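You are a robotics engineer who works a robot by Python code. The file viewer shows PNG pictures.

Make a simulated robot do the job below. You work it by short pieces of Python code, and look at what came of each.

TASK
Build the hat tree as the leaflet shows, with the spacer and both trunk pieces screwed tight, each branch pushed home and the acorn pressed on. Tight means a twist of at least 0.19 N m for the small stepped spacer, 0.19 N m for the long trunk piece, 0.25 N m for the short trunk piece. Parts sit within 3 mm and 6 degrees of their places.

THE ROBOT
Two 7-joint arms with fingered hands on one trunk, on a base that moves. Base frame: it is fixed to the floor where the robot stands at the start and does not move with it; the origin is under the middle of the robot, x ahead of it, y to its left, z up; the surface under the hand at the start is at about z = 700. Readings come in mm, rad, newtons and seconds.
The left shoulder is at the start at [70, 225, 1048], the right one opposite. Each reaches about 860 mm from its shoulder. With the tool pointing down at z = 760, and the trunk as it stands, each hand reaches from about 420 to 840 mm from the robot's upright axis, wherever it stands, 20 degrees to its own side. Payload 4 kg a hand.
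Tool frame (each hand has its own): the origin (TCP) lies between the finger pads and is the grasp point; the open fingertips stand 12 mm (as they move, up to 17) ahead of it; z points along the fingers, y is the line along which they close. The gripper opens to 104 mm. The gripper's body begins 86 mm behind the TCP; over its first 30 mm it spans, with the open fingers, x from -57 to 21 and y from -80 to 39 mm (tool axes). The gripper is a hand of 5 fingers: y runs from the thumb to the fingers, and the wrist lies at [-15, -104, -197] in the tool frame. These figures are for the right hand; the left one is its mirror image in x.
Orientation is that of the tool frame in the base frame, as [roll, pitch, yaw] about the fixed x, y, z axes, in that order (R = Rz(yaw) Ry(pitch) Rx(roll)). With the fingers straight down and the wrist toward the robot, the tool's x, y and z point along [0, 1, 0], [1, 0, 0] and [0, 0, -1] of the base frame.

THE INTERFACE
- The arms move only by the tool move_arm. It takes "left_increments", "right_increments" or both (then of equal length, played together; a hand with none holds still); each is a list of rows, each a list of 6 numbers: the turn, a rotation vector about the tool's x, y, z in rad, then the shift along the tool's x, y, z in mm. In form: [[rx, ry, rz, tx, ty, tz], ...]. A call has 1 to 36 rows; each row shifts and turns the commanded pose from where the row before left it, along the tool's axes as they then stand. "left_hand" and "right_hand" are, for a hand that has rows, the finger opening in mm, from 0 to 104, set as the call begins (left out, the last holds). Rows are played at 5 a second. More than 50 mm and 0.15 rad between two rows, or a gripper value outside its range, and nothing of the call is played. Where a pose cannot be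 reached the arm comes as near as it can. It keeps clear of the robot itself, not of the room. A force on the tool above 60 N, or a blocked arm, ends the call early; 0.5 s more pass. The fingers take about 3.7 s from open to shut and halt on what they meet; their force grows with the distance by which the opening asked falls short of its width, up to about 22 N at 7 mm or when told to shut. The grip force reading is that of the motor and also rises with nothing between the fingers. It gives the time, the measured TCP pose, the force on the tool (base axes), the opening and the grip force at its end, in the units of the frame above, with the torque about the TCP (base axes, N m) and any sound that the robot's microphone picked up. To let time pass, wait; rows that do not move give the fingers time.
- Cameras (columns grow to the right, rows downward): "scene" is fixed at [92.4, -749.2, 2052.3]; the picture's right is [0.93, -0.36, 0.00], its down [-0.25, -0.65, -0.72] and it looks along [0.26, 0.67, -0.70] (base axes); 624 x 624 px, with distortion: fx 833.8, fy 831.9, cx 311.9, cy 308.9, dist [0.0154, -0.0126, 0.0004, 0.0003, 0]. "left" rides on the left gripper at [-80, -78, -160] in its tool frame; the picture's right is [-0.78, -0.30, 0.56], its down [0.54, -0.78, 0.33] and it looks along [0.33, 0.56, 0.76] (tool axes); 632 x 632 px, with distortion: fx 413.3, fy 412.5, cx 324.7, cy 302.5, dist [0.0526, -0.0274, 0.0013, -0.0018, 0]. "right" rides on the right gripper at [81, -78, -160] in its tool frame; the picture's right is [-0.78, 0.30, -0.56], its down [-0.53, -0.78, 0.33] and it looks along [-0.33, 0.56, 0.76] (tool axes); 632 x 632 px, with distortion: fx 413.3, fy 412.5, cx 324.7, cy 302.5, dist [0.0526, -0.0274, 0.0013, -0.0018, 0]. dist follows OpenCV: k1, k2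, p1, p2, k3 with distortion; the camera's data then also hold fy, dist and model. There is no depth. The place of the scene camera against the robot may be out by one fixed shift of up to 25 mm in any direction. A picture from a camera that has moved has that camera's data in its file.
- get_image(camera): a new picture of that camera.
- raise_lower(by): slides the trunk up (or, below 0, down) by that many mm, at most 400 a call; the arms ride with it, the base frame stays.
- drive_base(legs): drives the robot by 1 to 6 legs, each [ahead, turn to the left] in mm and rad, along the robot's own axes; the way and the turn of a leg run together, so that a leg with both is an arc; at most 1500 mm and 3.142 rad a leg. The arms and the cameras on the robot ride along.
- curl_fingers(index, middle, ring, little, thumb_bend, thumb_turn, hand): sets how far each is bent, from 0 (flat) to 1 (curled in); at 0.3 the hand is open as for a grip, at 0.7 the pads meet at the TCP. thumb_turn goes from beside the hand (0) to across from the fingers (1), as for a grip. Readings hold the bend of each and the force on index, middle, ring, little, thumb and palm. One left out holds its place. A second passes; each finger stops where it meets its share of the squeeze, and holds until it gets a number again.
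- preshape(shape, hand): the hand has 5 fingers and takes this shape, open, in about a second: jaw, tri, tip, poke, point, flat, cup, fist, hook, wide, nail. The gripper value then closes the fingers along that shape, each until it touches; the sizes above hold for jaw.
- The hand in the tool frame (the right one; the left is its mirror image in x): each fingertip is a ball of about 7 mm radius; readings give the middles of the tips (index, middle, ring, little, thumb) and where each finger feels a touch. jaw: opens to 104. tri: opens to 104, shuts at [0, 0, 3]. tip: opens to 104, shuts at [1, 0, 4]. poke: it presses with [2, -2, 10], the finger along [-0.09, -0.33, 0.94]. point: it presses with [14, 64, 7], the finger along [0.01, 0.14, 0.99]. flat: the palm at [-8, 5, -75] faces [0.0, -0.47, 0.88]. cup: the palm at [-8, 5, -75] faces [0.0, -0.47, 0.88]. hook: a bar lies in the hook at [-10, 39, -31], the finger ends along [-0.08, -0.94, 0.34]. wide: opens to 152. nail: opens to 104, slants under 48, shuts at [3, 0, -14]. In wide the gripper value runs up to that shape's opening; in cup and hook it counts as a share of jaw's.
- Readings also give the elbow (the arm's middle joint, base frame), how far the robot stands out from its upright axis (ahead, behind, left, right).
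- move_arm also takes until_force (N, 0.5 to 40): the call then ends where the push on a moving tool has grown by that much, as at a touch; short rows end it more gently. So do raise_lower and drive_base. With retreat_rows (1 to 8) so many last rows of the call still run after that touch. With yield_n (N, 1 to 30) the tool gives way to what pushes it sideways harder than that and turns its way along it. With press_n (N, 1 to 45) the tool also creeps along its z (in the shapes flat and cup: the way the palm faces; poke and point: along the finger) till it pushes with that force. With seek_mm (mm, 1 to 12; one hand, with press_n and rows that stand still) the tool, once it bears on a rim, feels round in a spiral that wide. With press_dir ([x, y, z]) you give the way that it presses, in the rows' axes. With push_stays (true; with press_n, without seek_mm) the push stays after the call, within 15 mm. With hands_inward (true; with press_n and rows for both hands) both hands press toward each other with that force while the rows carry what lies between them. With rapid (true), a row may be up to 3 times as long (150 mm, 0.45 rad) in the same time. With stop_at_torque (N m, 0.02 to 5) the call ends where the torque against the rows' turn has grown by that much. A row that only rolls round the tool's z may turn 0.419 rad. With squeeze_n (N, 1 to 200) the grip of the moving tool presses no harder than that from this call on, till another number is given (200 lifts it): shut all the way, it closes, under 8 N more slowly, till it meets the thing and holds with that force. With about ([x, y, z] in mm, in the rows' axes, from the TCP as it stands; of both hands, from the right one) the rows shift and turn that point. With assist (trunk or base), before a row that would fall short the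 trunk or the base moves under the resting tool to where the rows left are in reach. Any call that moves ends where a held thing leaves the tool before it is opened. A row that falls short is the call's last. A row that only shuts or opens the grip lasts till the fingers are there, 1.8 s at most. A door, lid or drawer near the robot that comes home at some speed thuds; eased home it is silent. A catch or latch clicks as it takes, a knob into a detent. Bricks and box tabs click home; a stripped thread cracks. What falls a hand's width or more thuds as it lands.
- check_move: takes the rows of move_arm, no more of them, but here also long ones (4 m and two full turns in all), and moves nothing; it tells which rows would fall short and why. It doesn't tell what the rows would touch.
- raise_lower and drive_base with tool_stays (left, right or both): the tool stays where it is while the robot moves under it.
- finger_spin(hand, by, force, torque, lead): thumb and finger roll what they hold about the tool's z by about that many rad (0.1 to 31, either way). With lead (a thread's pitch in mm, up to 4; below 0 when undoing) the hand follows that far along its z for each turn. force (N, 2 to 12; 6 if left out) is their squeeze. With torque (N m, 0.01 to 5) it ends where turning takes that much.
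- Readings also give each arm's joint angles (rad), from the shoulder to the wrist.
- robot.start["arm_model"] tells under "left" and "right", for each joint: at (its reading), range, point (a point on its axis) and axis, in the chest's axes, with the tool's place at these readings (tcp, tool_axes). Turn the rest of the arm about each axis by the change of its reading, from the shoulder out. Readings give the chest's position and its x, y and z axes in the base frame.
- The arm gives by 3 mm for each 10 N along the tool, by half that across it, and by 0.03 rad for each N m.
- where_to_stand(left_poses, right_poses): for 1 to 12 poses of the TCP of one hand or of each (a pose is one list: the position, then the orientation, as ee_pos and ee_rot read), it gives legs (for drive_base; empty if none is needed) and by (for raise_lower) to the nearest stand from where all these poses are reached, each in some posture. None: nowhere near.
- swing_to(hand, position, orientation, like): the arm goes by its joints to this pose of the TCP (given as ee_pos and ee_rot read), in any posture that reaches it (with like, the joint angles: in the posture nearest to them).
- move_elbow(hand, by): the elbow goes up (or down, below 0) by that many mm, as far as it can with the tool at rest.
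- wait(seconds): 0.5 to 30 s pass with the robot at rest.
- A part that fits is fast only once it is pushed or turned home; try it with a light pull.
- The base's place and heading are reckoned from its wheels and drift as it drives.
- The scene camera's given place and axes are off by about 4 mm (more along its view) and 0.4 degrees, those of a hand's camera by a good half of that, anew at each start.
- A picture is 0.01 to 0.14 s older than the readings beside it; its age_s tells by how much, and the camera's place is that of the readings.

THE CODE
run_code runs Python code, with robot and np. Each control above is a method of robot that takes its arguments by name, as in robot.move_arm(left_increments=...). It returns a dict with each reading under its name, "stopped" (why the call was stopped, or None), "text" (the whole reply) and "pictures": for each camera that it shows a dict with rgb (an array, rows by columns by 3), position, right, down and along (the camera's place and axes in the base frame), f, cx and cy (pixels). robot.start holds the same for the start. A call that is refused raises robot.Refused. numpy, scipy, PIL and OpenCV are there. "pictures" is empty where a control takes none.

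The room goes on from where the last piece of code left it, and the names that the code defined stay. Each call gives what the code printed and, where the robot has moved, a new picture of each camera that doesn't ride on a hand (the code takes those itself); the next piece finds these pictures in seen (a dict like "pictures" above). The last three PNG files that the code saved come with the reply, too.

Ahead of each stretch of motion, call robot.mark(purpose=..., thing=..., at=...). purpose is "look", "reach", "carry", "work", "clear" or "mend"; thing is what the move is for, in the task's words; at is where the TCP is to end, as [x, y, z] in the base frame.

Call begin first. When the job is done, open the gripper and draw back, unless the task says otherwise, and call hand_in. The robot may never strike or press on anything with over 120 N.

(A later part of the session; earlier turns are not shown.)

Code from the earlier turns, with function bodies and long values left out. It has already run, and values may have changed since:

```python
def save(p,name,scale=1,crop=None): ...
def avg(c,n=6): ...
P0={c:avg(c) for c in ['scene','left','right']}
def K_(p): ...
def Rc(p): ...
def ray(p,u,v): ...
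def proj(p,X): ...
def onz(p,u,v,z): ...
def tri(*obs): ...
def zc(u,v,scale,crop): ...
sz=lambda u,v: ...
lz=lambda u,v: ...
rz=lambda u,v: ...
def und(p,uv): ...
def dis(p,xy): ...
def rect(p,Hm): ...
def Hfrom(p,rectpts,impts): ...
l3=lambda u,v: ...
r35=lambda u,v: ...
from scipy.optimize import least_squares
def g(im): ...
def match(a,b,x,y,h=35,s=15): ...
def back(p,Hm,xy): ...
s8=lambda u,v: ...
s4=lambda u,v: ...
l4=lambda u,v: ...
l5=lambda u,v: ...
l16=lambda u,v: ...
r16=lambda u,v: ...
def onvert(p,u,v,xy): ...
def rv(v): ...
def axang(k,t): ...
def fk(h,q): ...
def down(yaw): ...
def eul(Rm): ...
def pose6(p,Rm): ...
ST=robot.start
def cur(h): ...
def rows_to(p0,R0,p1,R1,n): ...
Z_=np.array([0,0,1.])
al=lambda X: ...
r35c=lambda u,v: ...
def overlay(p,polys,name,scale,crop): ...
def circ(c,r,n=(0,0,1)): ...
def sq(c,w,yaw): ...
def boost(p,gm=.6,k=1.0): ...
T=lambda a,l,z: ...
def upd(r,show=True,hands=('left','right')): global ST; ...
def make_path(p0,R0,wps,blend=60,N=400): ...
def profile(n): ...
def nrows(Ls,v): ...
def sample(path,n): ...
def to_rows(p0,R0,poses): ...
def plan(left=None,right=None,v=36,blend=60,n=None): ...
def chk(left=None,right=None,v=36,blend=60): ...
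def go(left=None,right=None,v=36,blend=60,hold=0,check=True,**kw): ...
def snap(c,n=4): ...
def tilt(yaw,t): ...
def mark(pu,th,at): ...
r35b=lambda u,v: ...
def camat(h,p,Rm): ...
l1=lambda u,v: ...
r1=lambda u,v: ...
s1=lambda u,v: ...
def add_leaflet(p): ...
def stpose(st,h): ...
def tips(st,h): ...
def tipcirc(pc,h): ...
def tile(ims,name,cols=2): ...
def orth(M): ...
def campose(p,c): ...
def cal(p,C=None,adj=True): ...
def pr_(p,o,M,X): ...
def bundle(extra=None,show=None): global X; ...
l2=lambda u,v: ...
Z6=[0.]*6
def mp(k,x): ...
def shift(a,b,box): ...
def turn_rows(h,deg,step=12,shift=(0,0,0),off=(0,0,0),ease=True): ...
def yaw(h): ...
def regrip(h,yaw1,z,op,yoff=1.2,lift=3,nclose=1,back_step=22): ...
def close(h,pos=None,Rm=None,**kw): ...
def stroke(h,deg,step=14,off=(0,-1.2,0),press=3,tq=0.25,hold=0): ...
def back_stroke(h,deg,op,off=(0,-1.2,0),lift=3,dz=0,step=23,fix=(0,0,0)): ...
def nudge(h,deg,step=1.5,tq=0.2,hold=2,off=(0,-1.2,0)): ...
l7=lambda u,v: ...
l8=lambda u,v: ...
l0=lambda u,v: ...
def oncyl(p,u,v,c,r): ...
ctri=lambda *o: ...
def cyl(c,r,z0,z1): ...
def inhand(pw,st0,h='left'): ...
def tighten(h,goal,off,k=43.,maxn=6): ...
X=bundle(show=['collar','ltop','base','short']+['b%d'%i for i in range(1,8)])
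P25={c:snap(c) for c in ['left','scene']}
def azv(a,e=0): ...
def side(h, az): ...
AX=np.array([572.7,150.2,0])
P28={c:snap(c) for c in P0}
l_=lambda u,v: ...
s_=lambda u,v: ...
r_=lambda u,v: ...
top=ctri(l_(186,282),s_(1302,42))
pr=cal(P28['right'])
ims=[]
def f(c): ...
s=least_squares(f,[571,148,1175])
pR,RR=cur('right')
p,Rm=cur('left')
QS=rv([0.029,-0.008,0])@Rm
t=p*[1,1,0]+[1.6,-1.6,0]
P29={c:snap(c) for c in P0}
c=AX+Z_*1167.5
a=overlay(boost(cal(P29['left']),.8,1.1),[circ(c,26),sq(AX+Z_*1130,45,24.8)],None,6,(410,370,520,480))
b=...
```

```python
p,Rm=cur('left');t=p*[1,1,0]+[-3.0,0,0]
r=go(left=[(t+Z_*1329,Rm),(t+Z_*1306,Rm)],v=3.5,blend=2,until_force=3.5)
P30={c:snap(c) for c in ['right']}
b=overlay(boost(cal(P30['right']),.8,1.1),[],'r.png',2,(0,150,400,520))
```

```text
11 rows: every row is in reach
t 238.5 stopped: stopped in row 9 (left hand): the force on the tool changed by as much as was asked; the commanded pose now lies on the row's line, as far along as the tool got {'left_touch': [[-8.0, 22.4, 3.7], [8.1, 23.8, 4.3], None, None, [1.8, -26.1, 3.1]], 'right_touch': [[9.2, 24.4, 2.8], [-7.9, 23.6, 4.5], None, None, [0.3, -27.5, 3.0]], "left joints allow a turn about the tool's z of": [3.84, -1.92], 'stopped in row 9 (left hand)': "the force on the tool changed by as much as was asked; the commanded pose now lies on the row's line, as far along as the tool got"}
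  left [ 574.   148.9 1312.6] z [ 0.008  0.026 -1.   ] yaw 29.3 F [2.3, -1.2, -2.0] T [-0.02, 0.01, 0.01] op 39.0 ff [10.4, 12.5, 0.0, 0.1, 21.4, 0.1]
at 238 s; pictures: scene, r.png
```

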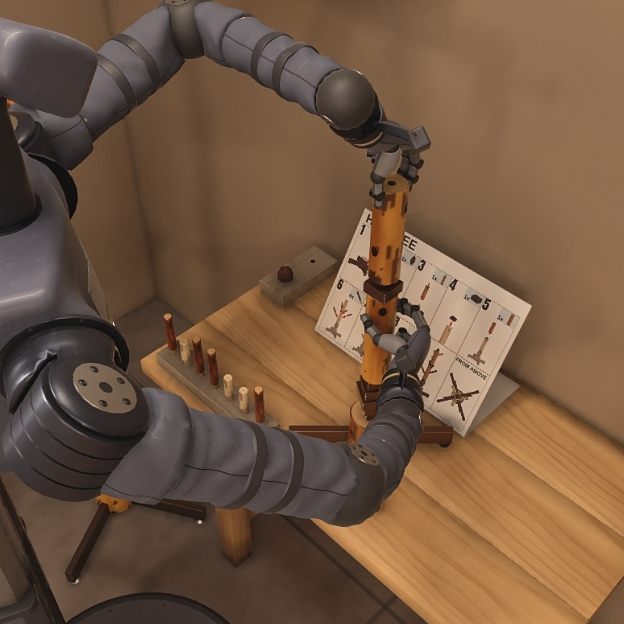

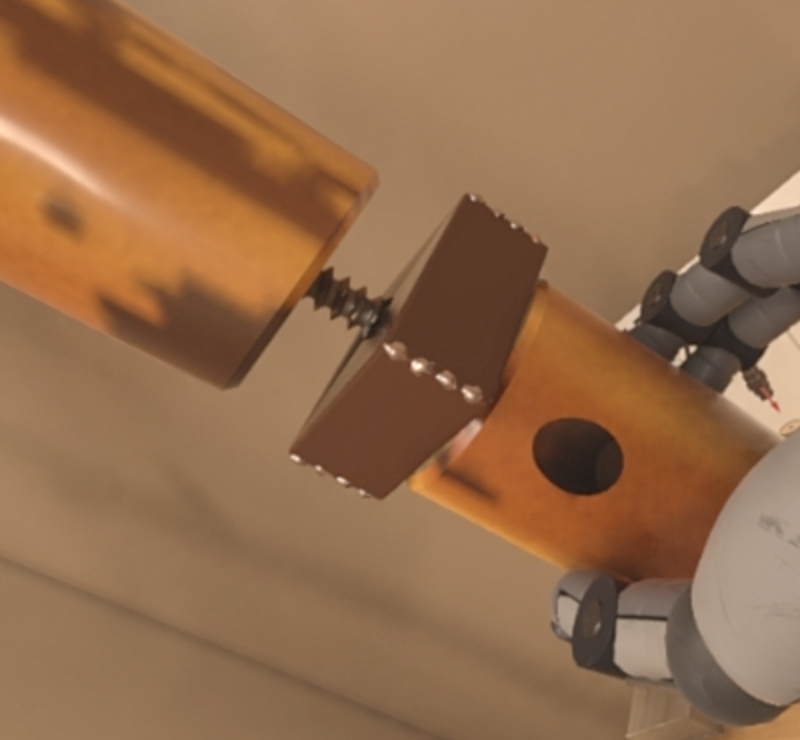

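```python
mark('work','short trunk piece',AX+Z_*1294)
r=upd(robot.move_arm(left_increments=[[0,0,0,-0.4,0.3,1.]]+[Z6]*2,press_n=4),hands=['left'])
rows=turn_rows('left',189,12,(0,0,0),(0,-0.7,0))
t=robot.check_move(left_increments=rows)['text'].split('\n')[0];print(t);assert 'every row' in t
r=upd(robot.move_arm(left_increments=rows,press_n=4,stop_at_torque=0.25))
P31={c:snap(c) for c in ['right','left']}
b=overlay(boost(cal(P31['right']),.8,1.1),[],None,2,(0,150,400,520));a=overlay(boost(cal(P31['left']),.8,1.1),[],None,2,(200,200,600,600));tile([a,b],'l.png')
```

```text
t 239.3 stopped: None {'left_mean force': [0.8, 0.66, 3.38], 'left_touch': [[-7.9, 23.5, 3.4], [8.4, 23.9, 3.7], None, None, [1.5, -26.2, 2.8]], 'right_mean force': [2.79, 2.15, 0.21], 'right_touch': [[9.3, 24.1, 3.5], [-8.8, 23.7, 4.5], None, None, [0.1, -27.0, 2.9]], "left joints allow a turn about the tool's z of": [3.84, -1.92]}
  left [ 574.2  148.6 1312.1] z [ 0.009  0.026 -1.   ] yaw 29.3 F [0.8, -0.3, 3.7] T [-0.01, 0.02, 0.01] op 39.4 ff [10.4, 12.8, 0.1, 0.0, 22.0, 0.1]
every row is in reach
t 243.6 stopped: None {'left_touch': [[-8.0, 23.1, 4.4], [7.9, 23.1, 4.9], None, None, [0.1, -26.7, 3.1]], 'right_touch': [[7.2, 24.0, 2.7], [-9.3, 24.2, 3.8], None, None, [-0.1, -26.8, 2.8]], "left joints allow a turn about the tool's z of": [0.349, -2.269]}
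  left [ 572.3  149.9 1309.6] z [-0.014 -0.033 -0.999] yaw -159.7 F [-0.8, 4.6, 1.9] T [0.03, -0.12, 0.08] op 39.6 ff [10.8, 11.0, 0.0, 0.0, 22.5, 0.1]
  right [ 574.1  149.1 1065.7] z [-0.168  0.986 -0.002] yaw 9.7 F [3.5, -0.1, 0.3] T [0.03, -0.12, 0.02] op 41.2 ff [11.9, 11.7, 0.0, 0.0, 20.8, 0.1]
at 244 s; pictures: scene, l.png
```

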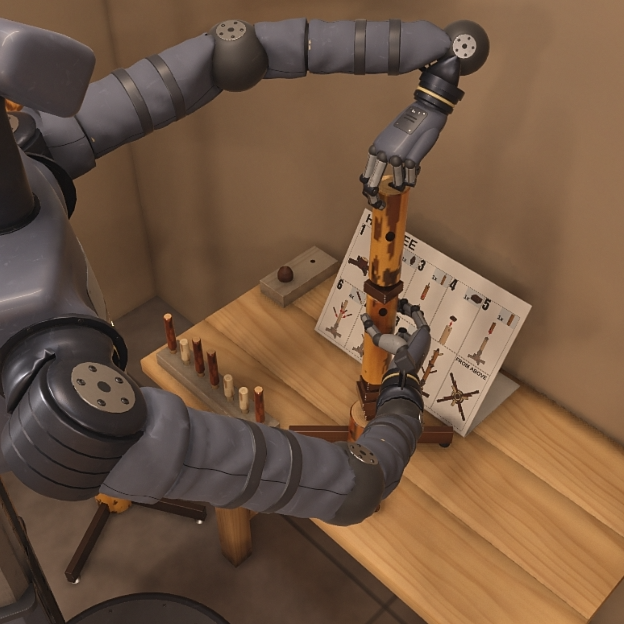

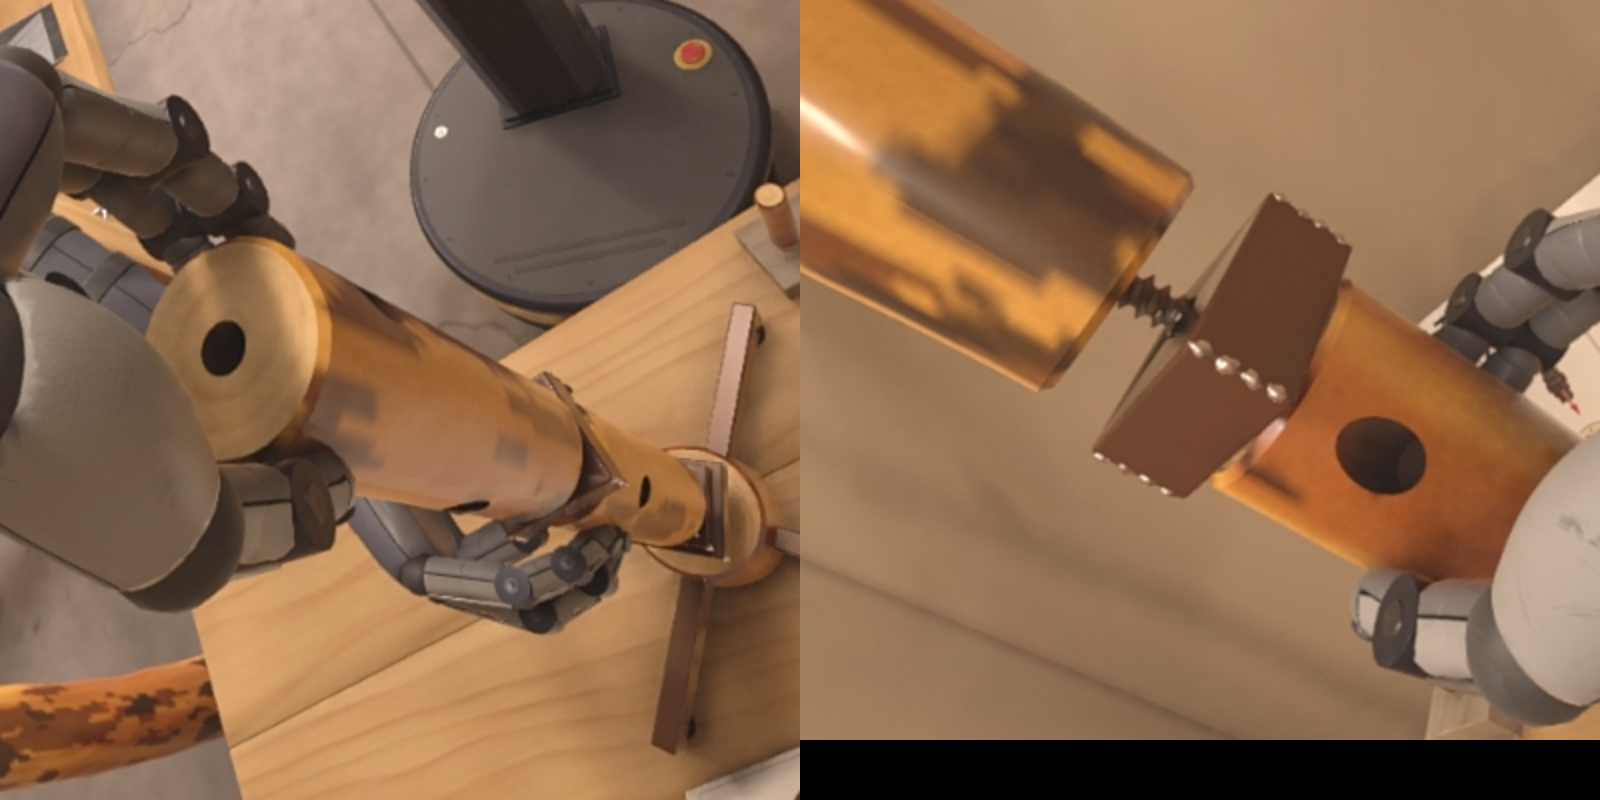

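```python
t=robot.check_move(left_increments=turn_rows('left',-270,22))['text'].split('\n')[0];print(t);assert 'every row' in t
AX=np.array([572.8,149.8,0]);OF=(0,-2.3,0)
def regrip(h,yaw1,z,op,yoff=2.3,back_step=22):
    r=upd(robot.move_arm(**{h+'_increments':[Z6],h+'_hand':op}),False);assert not r['stopped'] and r[h+'_opening']>op-6
    p,Rm=cur(h);y0=yaw(h);d=(yaw1-y0)%360;n=nrows(d,back_step)
    ps=[(AX+Z_*z+down(y0+d*t)[:,1]*yoff,down(y0+d*t)) for t in profile(n)]
    rows=to_rows(p,Rm,ps)
    for rw in rows[1:]: rw[0]=rw[1]=0.
    t=robot.check_move(**{h+'_increments':rows})['text']
    if 'every row' not in t: raise RuntimeError(t)
    r=upd(robot.move_arm(**{h+'_increments':rows}),hands=[h]);assert not r['stopped']
regrip('left',110,1307,63)
P32={c:snap(c) for c in ['left','scene']}
close('left')
r=stroke('left',270,off=OF)
P33={c:snap(c) for c in ['right','scene']}
b=overlay(boost(cal(P33['right']),.8,1.1),[],'r.png',2,(0,150,400,520))
```

```text
every row is in reach
t 249.4 stopped: None {'right_touch': [[7.6, 24.2, 3.2], [-9.6, 24.5, 4.4], None, None, [0.1, -27.9, 2.4]], "left joints allow a turn about the tool's z of": [5.236, -0.524]}
  left [ 570.6  150.9 1304. ] z [ 0.     0.011 -1.   ] yaw 109.8 F [-0.1, 1.0, 0.2] T [0.0, 0.02, 0.01] op 63.2 ff [0.0, 0.0, 0.1, 0.0, 0.0, 0.0]
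t 251.1 stopped: None {'left_mean force': [-0.15, 0.27, -0.03], 'left_touch': [[-8.1, 23.1, 4.4], [6.8, 21.8, 3.8], None, None, [0.1, -26.4, 3.2]], 'right_mean force': [3.21, 1.2, -0.02], 'right_touch': [[7.6, 23.9, 3.9], [-7.8, 24.5, 3.9], None, None, [-0.3, -27.2, 2.9]], "left joints allow a turn about the tool's z of": [5.236, -0.524]}
  left [ 570.8  150.8 1306.8] z [-0.002  0.011 -1.   ] yaw 109.8 F [-0.1, 0.2, -0.5] T [-0.03, -0.02, 0.06] op 39.6 ff [11.0, 10.8, 0.0, 0.0, 20.9, 0.0]
t 256.1 stopped: None {'left_touch': [[-7.8, 21.8, 3.6], [7.0, 21.0, 4.5], None, None, [-1.4, -27.6, 3.6]], 'right_touch': [[7.6, 24.1, 4.6], [-8.2, 23.8, 3.9], None, None, [0.1, -27.7, 2.7]], "left joints allow a turn about the tool's z of": [0.698, -5.236]}
  left [ 570.   147.8 1302.8] z [ 0.001  0.011 -1.   ] yaw -160.2 F [2.6, -1.5, 1.5] T [0.0, 0.04, 0.03] op 38.3 ff [10.8, 11.1, 0.0, 0.0, 23.3, 0.0]
at 256 s; pictures: scene, r.png
```

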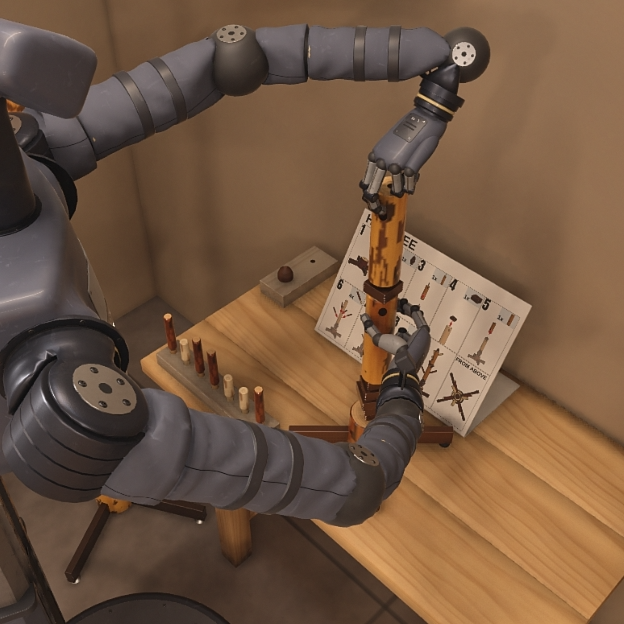

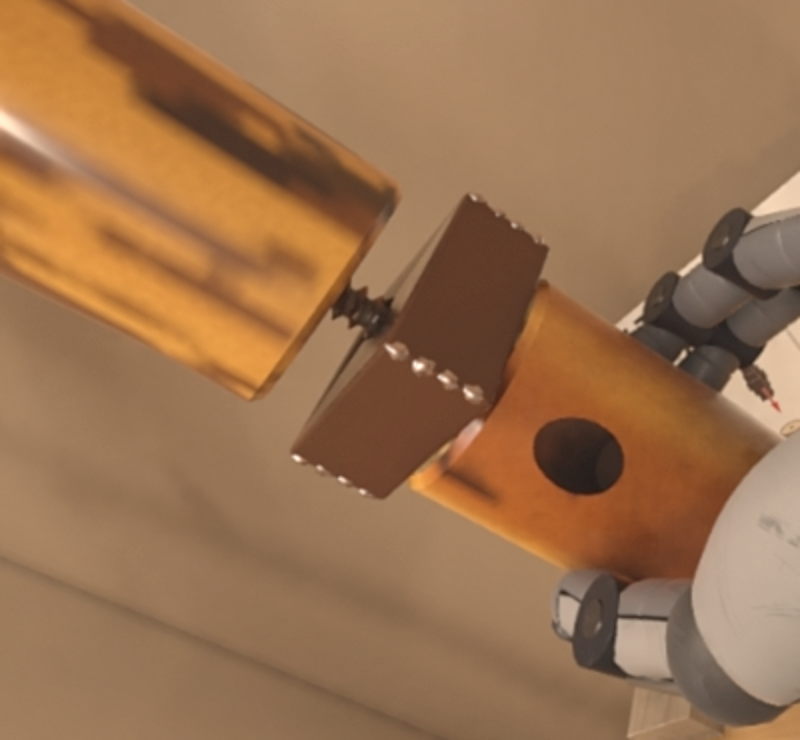

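```python
PS=[]
for i in range(3):
    back_stroke('left',270,62,off=OF,lift=0,dz=-2,fix=(-1.0,-0.4,0));close('left')
    r=stroke('left',270,off=OF)
    PS.append({c:snap(c) for c in P0})
    if r['stopped']: break
b=overlay(boost(cal(PS[-1]['right']),.8,1.1),[],'r.png',2,(0,150,400,520))
```

```text
t 261.4 stopped: None {'right_touch': [[9.1, 24.3, 4.3], [-6.5, 23.6, 4.0], None, None, [0.9, -26.8, 3.5]], "left joints allow a turn about the tool's z of": [5.236, -0.524]}
  left [ 570.1  152.3 1302.9] z [-0.002  0.014 -1.   ] yaw 109.7 F [-0.2, -0.7, 0.0] T [-0.01, 0.01, -0.01] op 62.2 ff [0.1, 0.0, 0.0, 0.0, 0.1, 0.0]
t 263.1 stopped: None {'left_mean force': [0.25, 0.28, -0.26], 'left_touch': [[-8.1, 21.9, 3.5], [8.5, 21.8, 4.3], None, None, [-0.4, -27.6, 3.8]], 'right_mean force': [2.6, 1.15, -0.07], 'right_touch': [[9.3, 24.8, 3.9], [-6.9, 24.2, 3.5], None, None, [0.6, -26.8, 2.8]], "left joints allow a turn about the tool's z of": [5.236, -0.524]}
  left [ 570.5  152.  1302.9] z [-0.004  0.013 -1.   ] yaw 109.7 F [0.0, 0.9, 0.2] T [-0.02, 0.0, 0.05] op 40.0 ff [10.6, 10.9, 0.0, 0.1, 21.2, 0.0]
t 268.1 stopped: None {'left_touch': [[-6.9, 22.1, 4.3], [8.2, 22.4, 4.0], None, None, [-0.2, -28.5, 3.0]], 'right_touch': [[8.7, 24.0, 3.8], [-8.7, 24.3, 2.9], None, None, [0.9, -26.8, 2.7]], "left joints allow a turn about the tool's z of": [0.698, -5.236]}
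  left [ 569.9  149.2 1300.1] z [-0.004  0.003 -1.   ] yaw -160.5 F [0.0, 0.7, 3.9] T [-0.04, 0.03, 0.04] op 38.7 ff [10.6, 11.7, 0.0, 0.0, 22.4, 0.0]
t 273.3 stopped: None {'right_touch': [[8.1, 23.6, 3.9], [-8.0, 24.3, 3.2], None, None, [0.1, -26.9, 4.0]], "left joints allow a turn about the tool's z of": [5.236, -0.524]}
  left [ 572.5  151.4 1302.8] z [-0.001  0.013 -1.   ] yaw 109.7 F [0.0, 0.8, -0.2] T [-0.01, 0.02, -0.01] op 64.0 ff [0.1, 0.1, 0.1, 0.0, 0.0, 0.0]
t 274.8 stopped: None {'left_mean force': [-0.13, 0.05, -0.06], 'left_touch': [[-8.0, 23.2, 4.2], [7.4, 22.3, 4.1], None, None, [-0.1, -27.2, 3.1]], 'right_mean force': [3.39, 1.41, 0.22], 'right_touch': [[8.0, 23.7, 4.3], [-8.3, 23.9, 3.7], None, None, [0.2, -27.1, 3.6]], "left joints allow a turn about the tool's z of": [5.236, -0.524]}
  left [ 572.7  151.2 1302.6] z [-0.001  0.013 -1.   ] yaw 109.6 F [-1.6, -0.6, 0.3] T [-0.01, 0.02, 0.03] op 39.3 ff [10.9, 10.9, 0.2, 0.0, 22.2, 0.1]
t 279.8 stopped: None {'left_touch': [[-8.4, 22.9, 3.9], [6.6, 22.3, 3.9], None, None, [-0.8, -28.5, 3.0]], 'right_touch': [[8.9, 23.9, 3.8], [-7.7, 24.4, 3.6], None, None, [-0.2, -26.2, 3.6]], "left joints allow a turn about the tool's z of": [0.698, -5.236]}
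  left [ 569.4  148.5 1298.1] z [-0.001  0.008 -1.   ] yaw -160.4 F [0.8, -0.9, 3.3] T [-0.07, 0.04, 0.01] op 38.0 ff [11.1, 10.4, 0.2, 0.1, 22.8, 0.0]
t 285.0 stopped: None {'right_touch': [[8.3, 23.2, 3.8], [-8.6, 23.6, 3.6], None, None, [-0.3, -26.9, 3.0]], "left joints allow a turn about the tool's z of": [5.236, -0.524]}
  left [ 571.8  152.8 1299.6] z [-0.002  0.011 -1.   ] yaw 109.6 F [-0.9, 0.7, 0.4] T [0.0, -0.01, 0.01] op 64.1 ff [0.0, 0.0, 0.0, 0.1, 0.0, 0.1]
t 286.7 stopped: None {'left_mean force': [-0.06, 0.16, -0.16], 'left_touch': [[-8.3, 19.8, 4.5], [8.8, 20.7, 3.7], None, None, [0.3, -28.7, 3.8]], 'right_mean force': [3.12, 0.61, 0.07], 'right_touch': [[7.7, 23.8, 3.9], [-8.8, 24.0, 4.0], None, None, [0.4, -26.6, 3.4]], "left joints allow a turn about the tool's z of": [5.236, -0.524]}
  left [ 571.7  152.5 1299.2] z [-0.002  0.013 -1.   ] yaw 109.6 F [0.9, 1.5, 0.0] T [-0.01, 0.05, 0.01] op 39.4 ff [10.5, 11.7, 0.0, 0.0, 21.6, 0.1]
t 291.8 stopped: None {'left_touch': [[-7.7, 19.9, 3.6], [8.4, 20.6, 4.0], None, None, [-0.2, -29.2, 3.4]], 'right_touch': [[8.3, 24.0, 2.7], [-7.7, 24.0, 4.1], None, None, [-0.4, -27.3, 3.0]], "left joints allow a turn about the tool's z of": [0.698, -5.236]}
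  left [ 569.4  149.9 1296.1] z [-0.004  0.007 -1.   ] yaw -160.5 F [-3.2, -1.4, 2.6] T [-0.06, 0.16, 0.05] op 37.1 ff [11.3, 13.6, 0.0, 0.0, 21.4, 0.1]
at 292 s; pictures: scene, r.png
```

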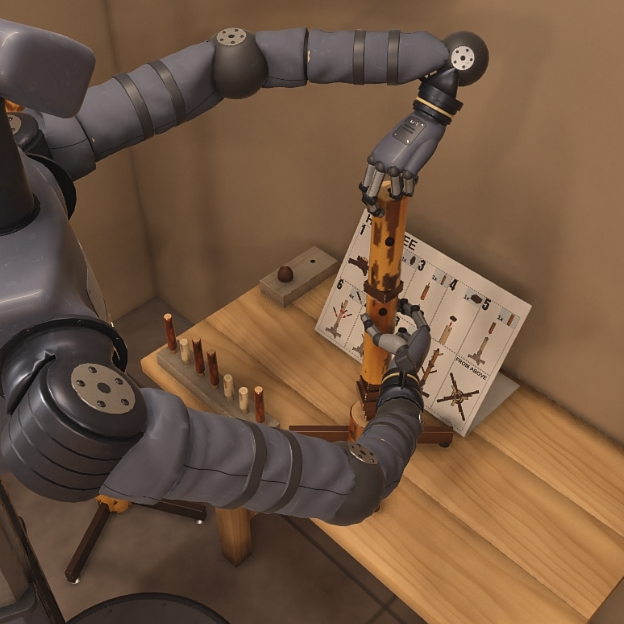

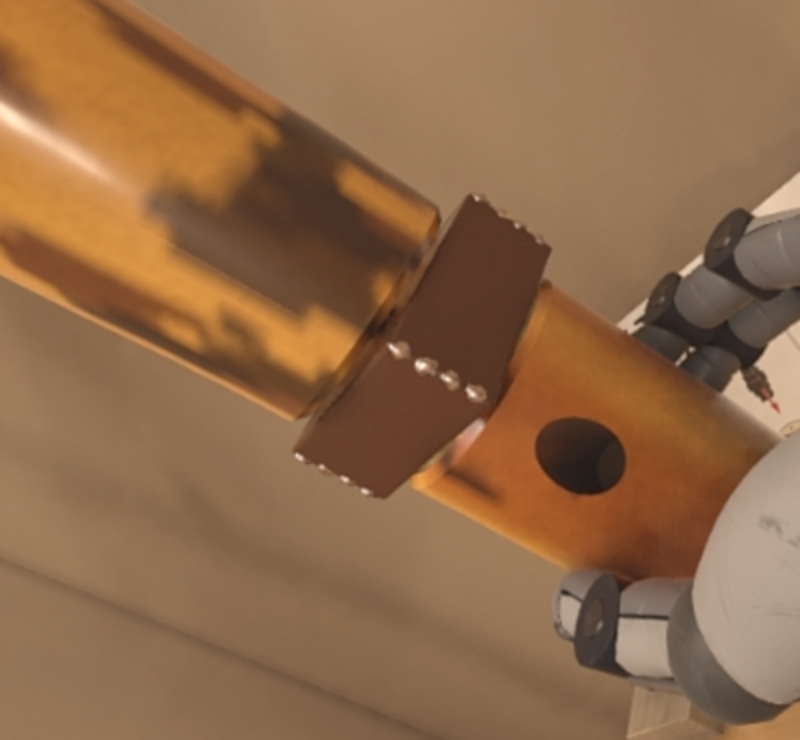

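```python
back_stroke('left',270,62,off=OF,lift=0,dz=-1,fix=(-0.5,-1.2,0));close('left')
r=stroke('left',125,12,off=OF,tq=0.17)
if not r['stopped']: r=stroke('left',85,3,off=OF,tq=0.13)
print(r['right_wrist_torque'])
P34={c:snap(c) for c in ['right']}
b=overlay(boost(cal(P34['right']),.8,1.1),[],'r.png',2,(0,150,400,520))
```

```text
t 297.8 stopped: None {'right_touch': [[7.6, 24.0, 2.7], [-8.0, 24.5, 3.9], None, None, [0.5, -27.1, 2.7]], "left joints allow a turn about the tool's z of": [5.411, -0.524]}
  left [ 572.   152.8 1296.2] z [-0.005  0.011 -1.   ] yaw 110.0 F [-0.1, -0.3, -0.1] T [0.03, 0.0, -0.02] op 61.3 ff [0.1, 0.0, 0.1, 0.0, 0.1, 0.1]
t 299.5 stopped: None {'left_mean force': [0.06, -0.07, 0.11], 'left_touch': [[-7.0, 21.3, 3.1], [7.7, 21.5, 4.8], None, None, [0.1, -28.2, 3.3]], 'right_mean force': [3.05, 1.5, -0.13], 'right_touch': [[8.4, 24.0, 2.6], [-7.9, 23.9, 3.6], None, None, [-0.1, -26.8, 3.2]], "left joints allow a turn about the tool's z of": [5.411, -0.524]}
  left [ 571.9  152.7 1296.5] z [-0.005  0.011 -1.   ] yaw 109.7 F [1.5, 0.1, -0.2] T [-0.04, -0.05, -0.03] op 40.6 ff [10.4, 10.1, 0.1, 0.0, 21.2, 0.1]
t 302.8 stopped: None {'left_touch': [[-8.3, 22.0, 4.5], [6.6, 21.3, 3.6], None, None, [-0.6, -29.2, 3.2]], 'right_touch': [[8.4, 23.7, 3.9], [-7.6, 23.5, 4.5], None, None, [0.0, -26.7, 3.3]], "left joints allow a turn about the tool's z of": [3.142, -2.793]}
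  left [ 574.2  149.1 1295.2] z [ 0.006  0.011 -1.   ] yaw -15.4 F [-0.6, -2.0, 2.3] T [-0.06, 0.01, 0.07] op 38.8 ff [11.5, 12.2, 0.0, 0.0, 22.2, 0.0]
t 308.6 stopped: stopped in row 26 (left hand): the torque grew by the amount asked; the commanded pose is now the measured one {'left_touch': [[-7.1, 21.8, 3.9], [7.3, 22.6, 4.2], None, None, [-1.0, -28.1, 2.7]], 'right_touch': [[8.2, 23.9, 3.8], [-8.1, 23.5, 3.9], None, None, [0.8, -26.6, 4.4]], "left joints allow a turn about the tool's z of": [1.92, -4.014], 'stopped in row 26 (left hand)': 'the torque grew by the amount asked; the commanded pose is now the measured one'}
  left [ 573.1  146.8 1292.9] z [ 0.003  0.003 -1.   ] yaw -83.0 F [-0.2, -1.5, 0.6] T [-0.15, -0.06, 0.13] op 38.1 ff [13.0, 13.6, 0.0, 0.0, 22.4, 0.1]
[0.0, -0.02, 0.06]
at 309 s; pictures: scene, r.png
```

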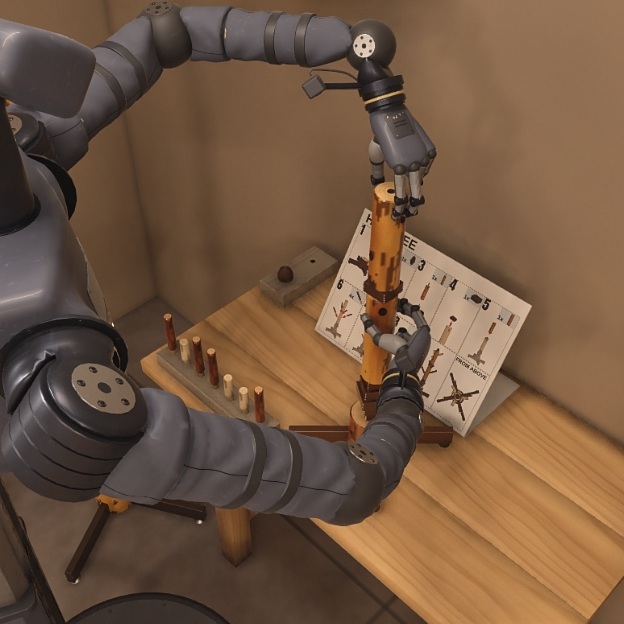

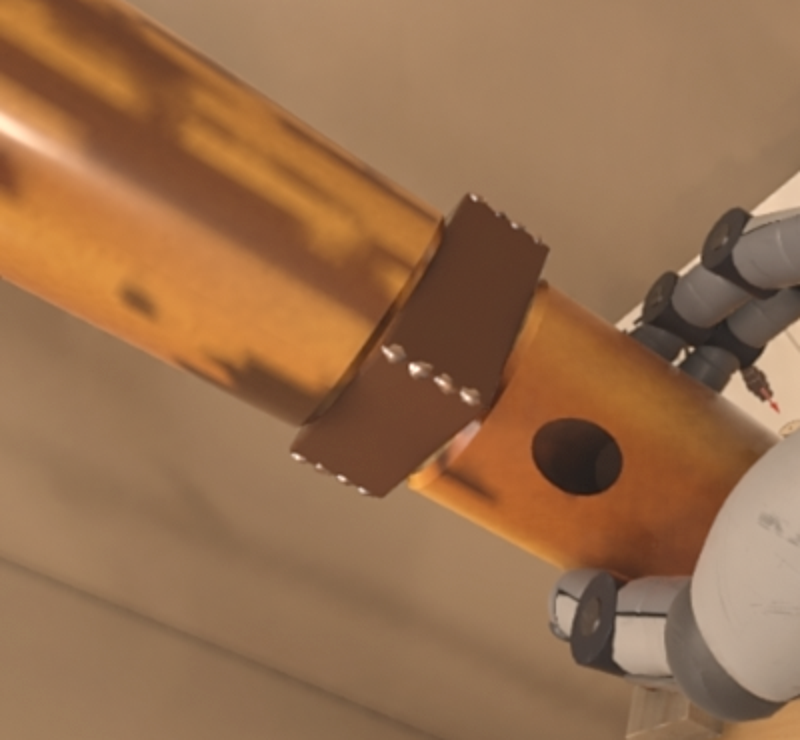

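```python
tighten('left',0.38,OF,k=35,maxn=3)
print(ST['right_wrist_torque'],ST['right_wrist_force'])
P35={c:snap(c) for c in P0}
b=overlay(boost(cal(P35['right']),.8,1.1),[],None,2,(0,150,400,520));a=overlay(boost(cal(P35['left']),.8,1.1),[],None,2,(200,200,600,600));tile([a,b],'l.png')
```

```text
yaw -91.4 [573.5, 146.7, 1293.2] T [-0.05, -0.01, 0.37] F [-0.4, -1.0, 1.2] [12.5, 12.5, 0.0, 0.0, 22.1, 0.1] None {}
[-0.02, -0.06, -0.07] [2.9, 0.7, -0.1]
at 311 s; pictures: scene, l.png
```

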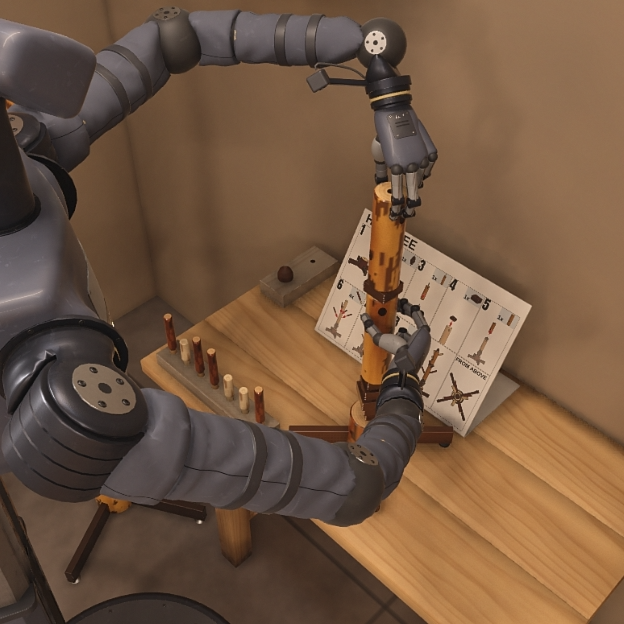

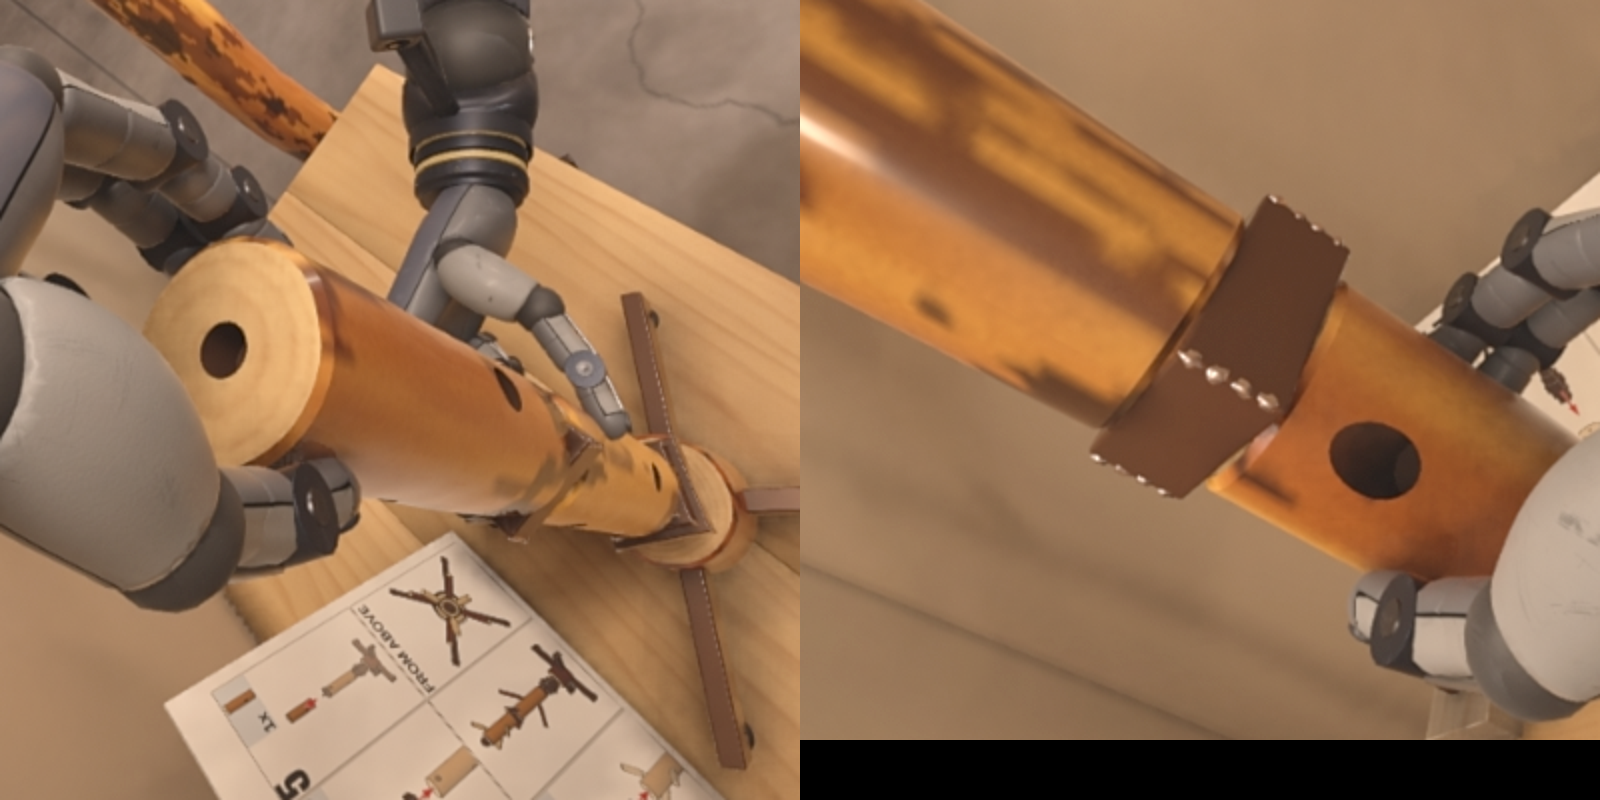

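```python
mark('clear','short trunk piece',AX+Z_*1350)
r=upd(robot.move_arm(left_increments=[Z6],left_hand=64))
P36={c:snap(c) for c in P0}
B={i:X['b%d'%i].copy() for i in range(1,8)}
p,Rm=cur('left');Q=down(23.5);b=B[3]
mark('reach','dark branch',b-Z_*12)
r=go(left=[(p*[1,1,0]+Z_*1365,down(-85)),(np.array([400,330,1290]),down(-20)),(b+Z_*200,down(15)),(b+Z_*40,Q)],v=42,blend=[30,100,80])
P37={c:snap(c) for c in ['left','scene']}
pc=boost(cal(P37['left']),.8,1.1);overlay(pc,[circ(B[i],9) for i in (2,3,4,5)],'l.png',2.5,(200,232,632,632))
```

```text
t 312.3 stopped: None {'left_mean force': [0.03, -0.41, 0.47], 'right_mean force': [2.3, -0.08, 0.06], 'right_touch': [[8.2, 23.2, 4.2], [-8.2, 22.1, 2.3], None, None, [-0.5, -28.4, 3.4]], "left joints allow a turn about the tool's z of": [1.745, -4.014]}
  left [ 573.2  146.7 1293. ] z [ 0.002  0.001 -1.   ] yaw -92.1 F [-0.6, -0.2, 0.2] T [0.02, 0.01, 0.0] op 64.7 ff [0.1, 0.0, 0.1, 0.0, 0.0, 0.0]
  right [ 574.7  149.3 1065.1] z [-0.167  0.986 -0.003] yaw 9.6 F [1.7, -0.9, -0.7] T [-0.02, 0.01, -0.11] op 40.1 ff [11.4, 11.2, 0.1, 0.0, 20.9, 0.1]
24 rows: every row is in reach
t 318.1 stopped: None {'right_touch': [[7.5, 23.2, 3.5], [-9.1, 22.5, 3.1], None, None, [0.7, -28.4, 3.1]], "left joints allow a turn about the tool's z of": [0.698, -2.443]}
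  left [306.8 419.9 880.6] z [-0.001  0.005 -1.   ] yaw 23.1 F [-0.1, -0.1, -0.2] T [-0.03, 0.0, 0.01] op 64.7 ff [0.1, 0.0, 0.0, 0.0, 0.1, 0.0]
at 318 s; pictures: scene, l.png
```

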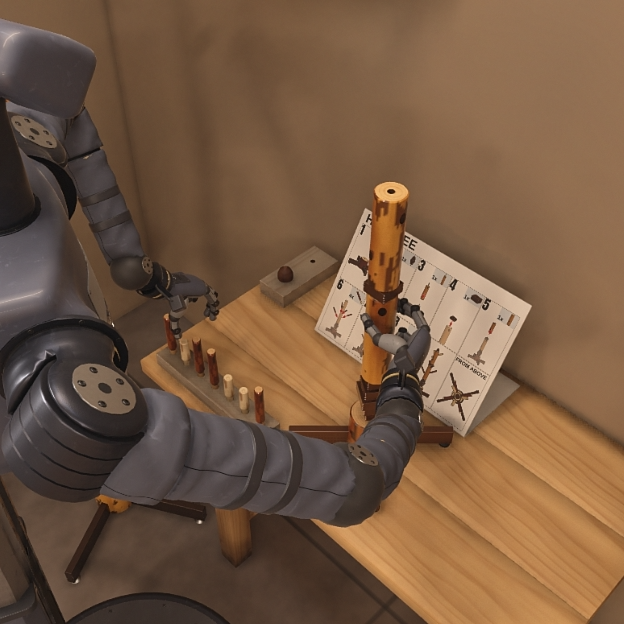

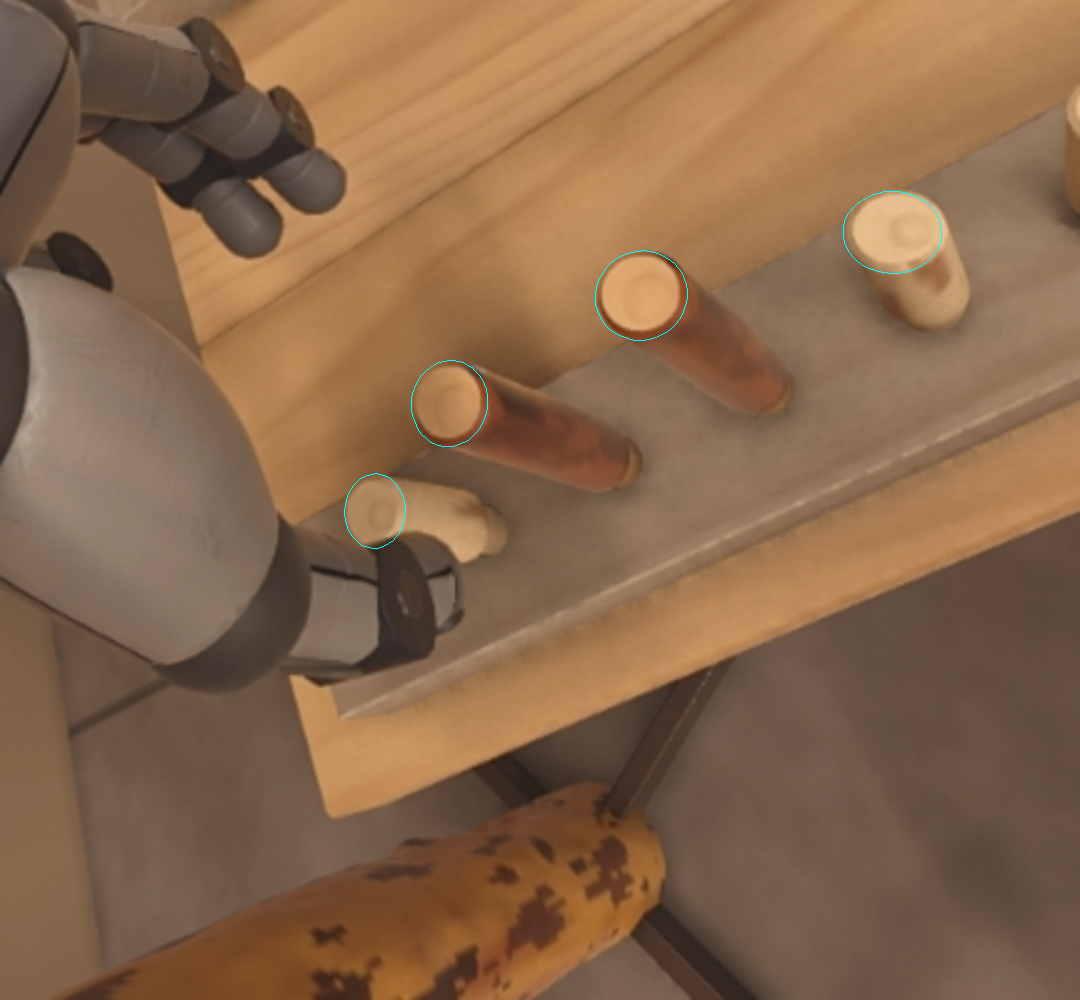

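```python
r=go(left=[(b-Z_*12+Q[:,1]*1.0,Q)],v=15,left_hand=36)
p,Rm=cur('left');print('branch in tool',Rm.T@(b-p))
e=(b-Z_*12+Q[:,1]*1.0)-p
r=upd(robot.move_arm(left_increments=to_rows(p,Rm,[(p+e*0.8,Rm)])+[Z6]*6,left_hand=0),hands=['left'])
P38={c:snap(c) for c in ['left']}
pc=boost(cal(P38['left']),.8,1.1);overlay(pc,[circ(B[i],9) for i in (2,3,4,5)]+[circ(b-Z_*100,9.5)],'l.png',2.5,(200,232,632,632))
```

```text
5 rows: every row is in reach
t 319.5 stopped: None {'right_touch': [[7.6, 23.1, 2.9], [-9.0, 22.5, 2.7], None, None, [-0.3, -27.0, 3.3]], "left joints allow a turn about the tool's z of": [0.873, -4.189]}
  left [308.1 416.1 826.8] z [-0.006  0.002 -1.   ] yaw 23.6 F [0.8, 0.0, -0.3] T [-0.01, -0.02, -0.02] op 34.8 ff [0.1, 0.0, 0.0, 0.0, 0.0, 0.0]
branch in tool [  0.375  -2.263 -12.415]
t 321.3 stopped: None {'left_mean force': [-0.08, 0.12, 0.35], 'left_touch': [[-8.0, 7.2, 3.9], [4.5, 8.8, 6.1], None, None, [0.1, -8.5, 2.9]], 'right_mean force': [2.98, 0.56, 0.07], 'right_touch': [[9.1, 22.8, 3.1], [-7.2, 22.9, 2.9], None, None, [-0.4, -28.4, 3.3]], "left joints allow a turn about the tool's z of": [0.873, -4.189]}
  left [307.7 417.2 828.2] z [-0.005  0.002 -1.   ] yaw 23.6 F [-0.1, 0.3, 1.4] T [0.02, -0.04, -0.04] op 6.0 ff [8.9, 7.3, 0.0, 0.0, 14.9, 0.1]
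at 321 s; pictures: scene, l.png
```

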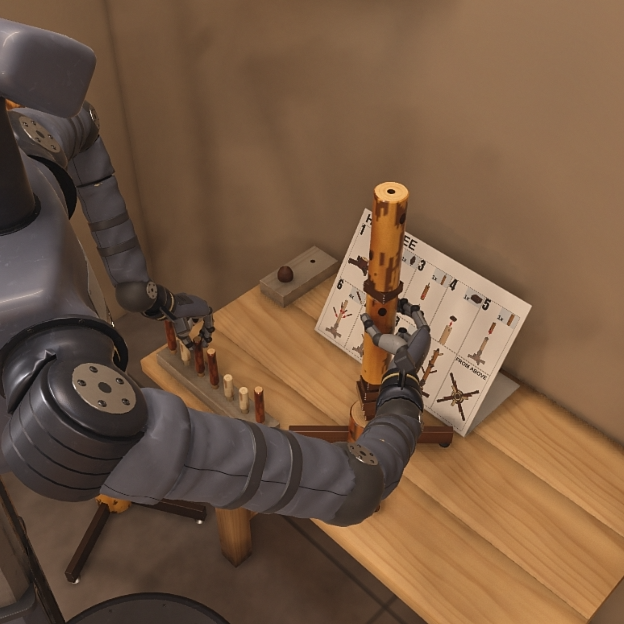

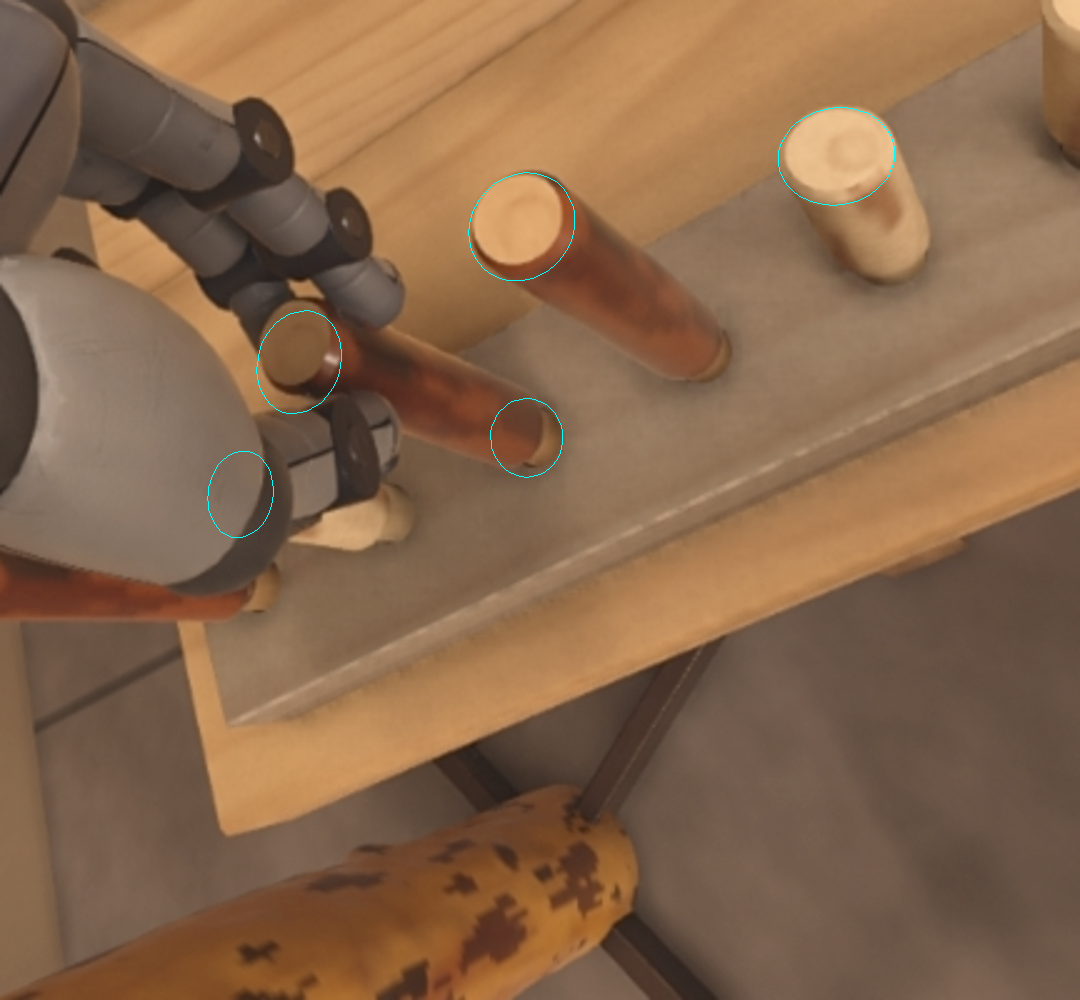

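```python
mark('carry','dark branch',AX+Z_*969+azv(157)*26+azv(157,40)*85)
p,Rm=cur('left')
r=go(left=[(p+Z_*50,Rm)],v=13)
print(r['left_grip_force'],r['left_fingertips'])
P39={c:snap(c) for c in ['left','scene']}
p,Rm=cur('left');axl=[np.array([p+Rm@[0,0,z] for z in (-12,120)])]
a=overlay(boost(cal(P39['left']),.8,1.1),axl,None,5,(280,320,480,480));b_=overlay(boost(cal(P39['scene']),.8,1.1),axl,None,10,(160,300,240,380));tile([a,b_],'l.png')
```

```text
5 rows: every row is in reach
t 322.8 stopped: None {'left_touch': [[-6.8, 7.2, 6.0], [4.5, 7.6, 5.0], None, None, [-0.8, -8.0, 3.5]], 'right_touch': [[8.6, 23.2, 2.8], [-8.4, 22.3, 2.8], None, None, [0.5, -28.1, 2.8]], "left joints allow a turn about the tool's z of": [0.873, -2.443]}
  left [305.2 416.4 879.1] z [-0.005  0.002 -1.   ] yaw 23.6 F [-0.5, -0.4, -0.2] T [-0.01, 0.02, 0.0] op 6.5 ff [10.6, 6.5, 0.0, 0.1, 14.9, 0.1]
15.5 [[-9.5, 11.1, 4.3], [8.7, 11.6, 2.6], [25.5, -3.9, -66.1], [36.5, -6.1, -70.1], [1.3, -12.5, 2.8]]
at 323 s; pictures: scene, l.png
```

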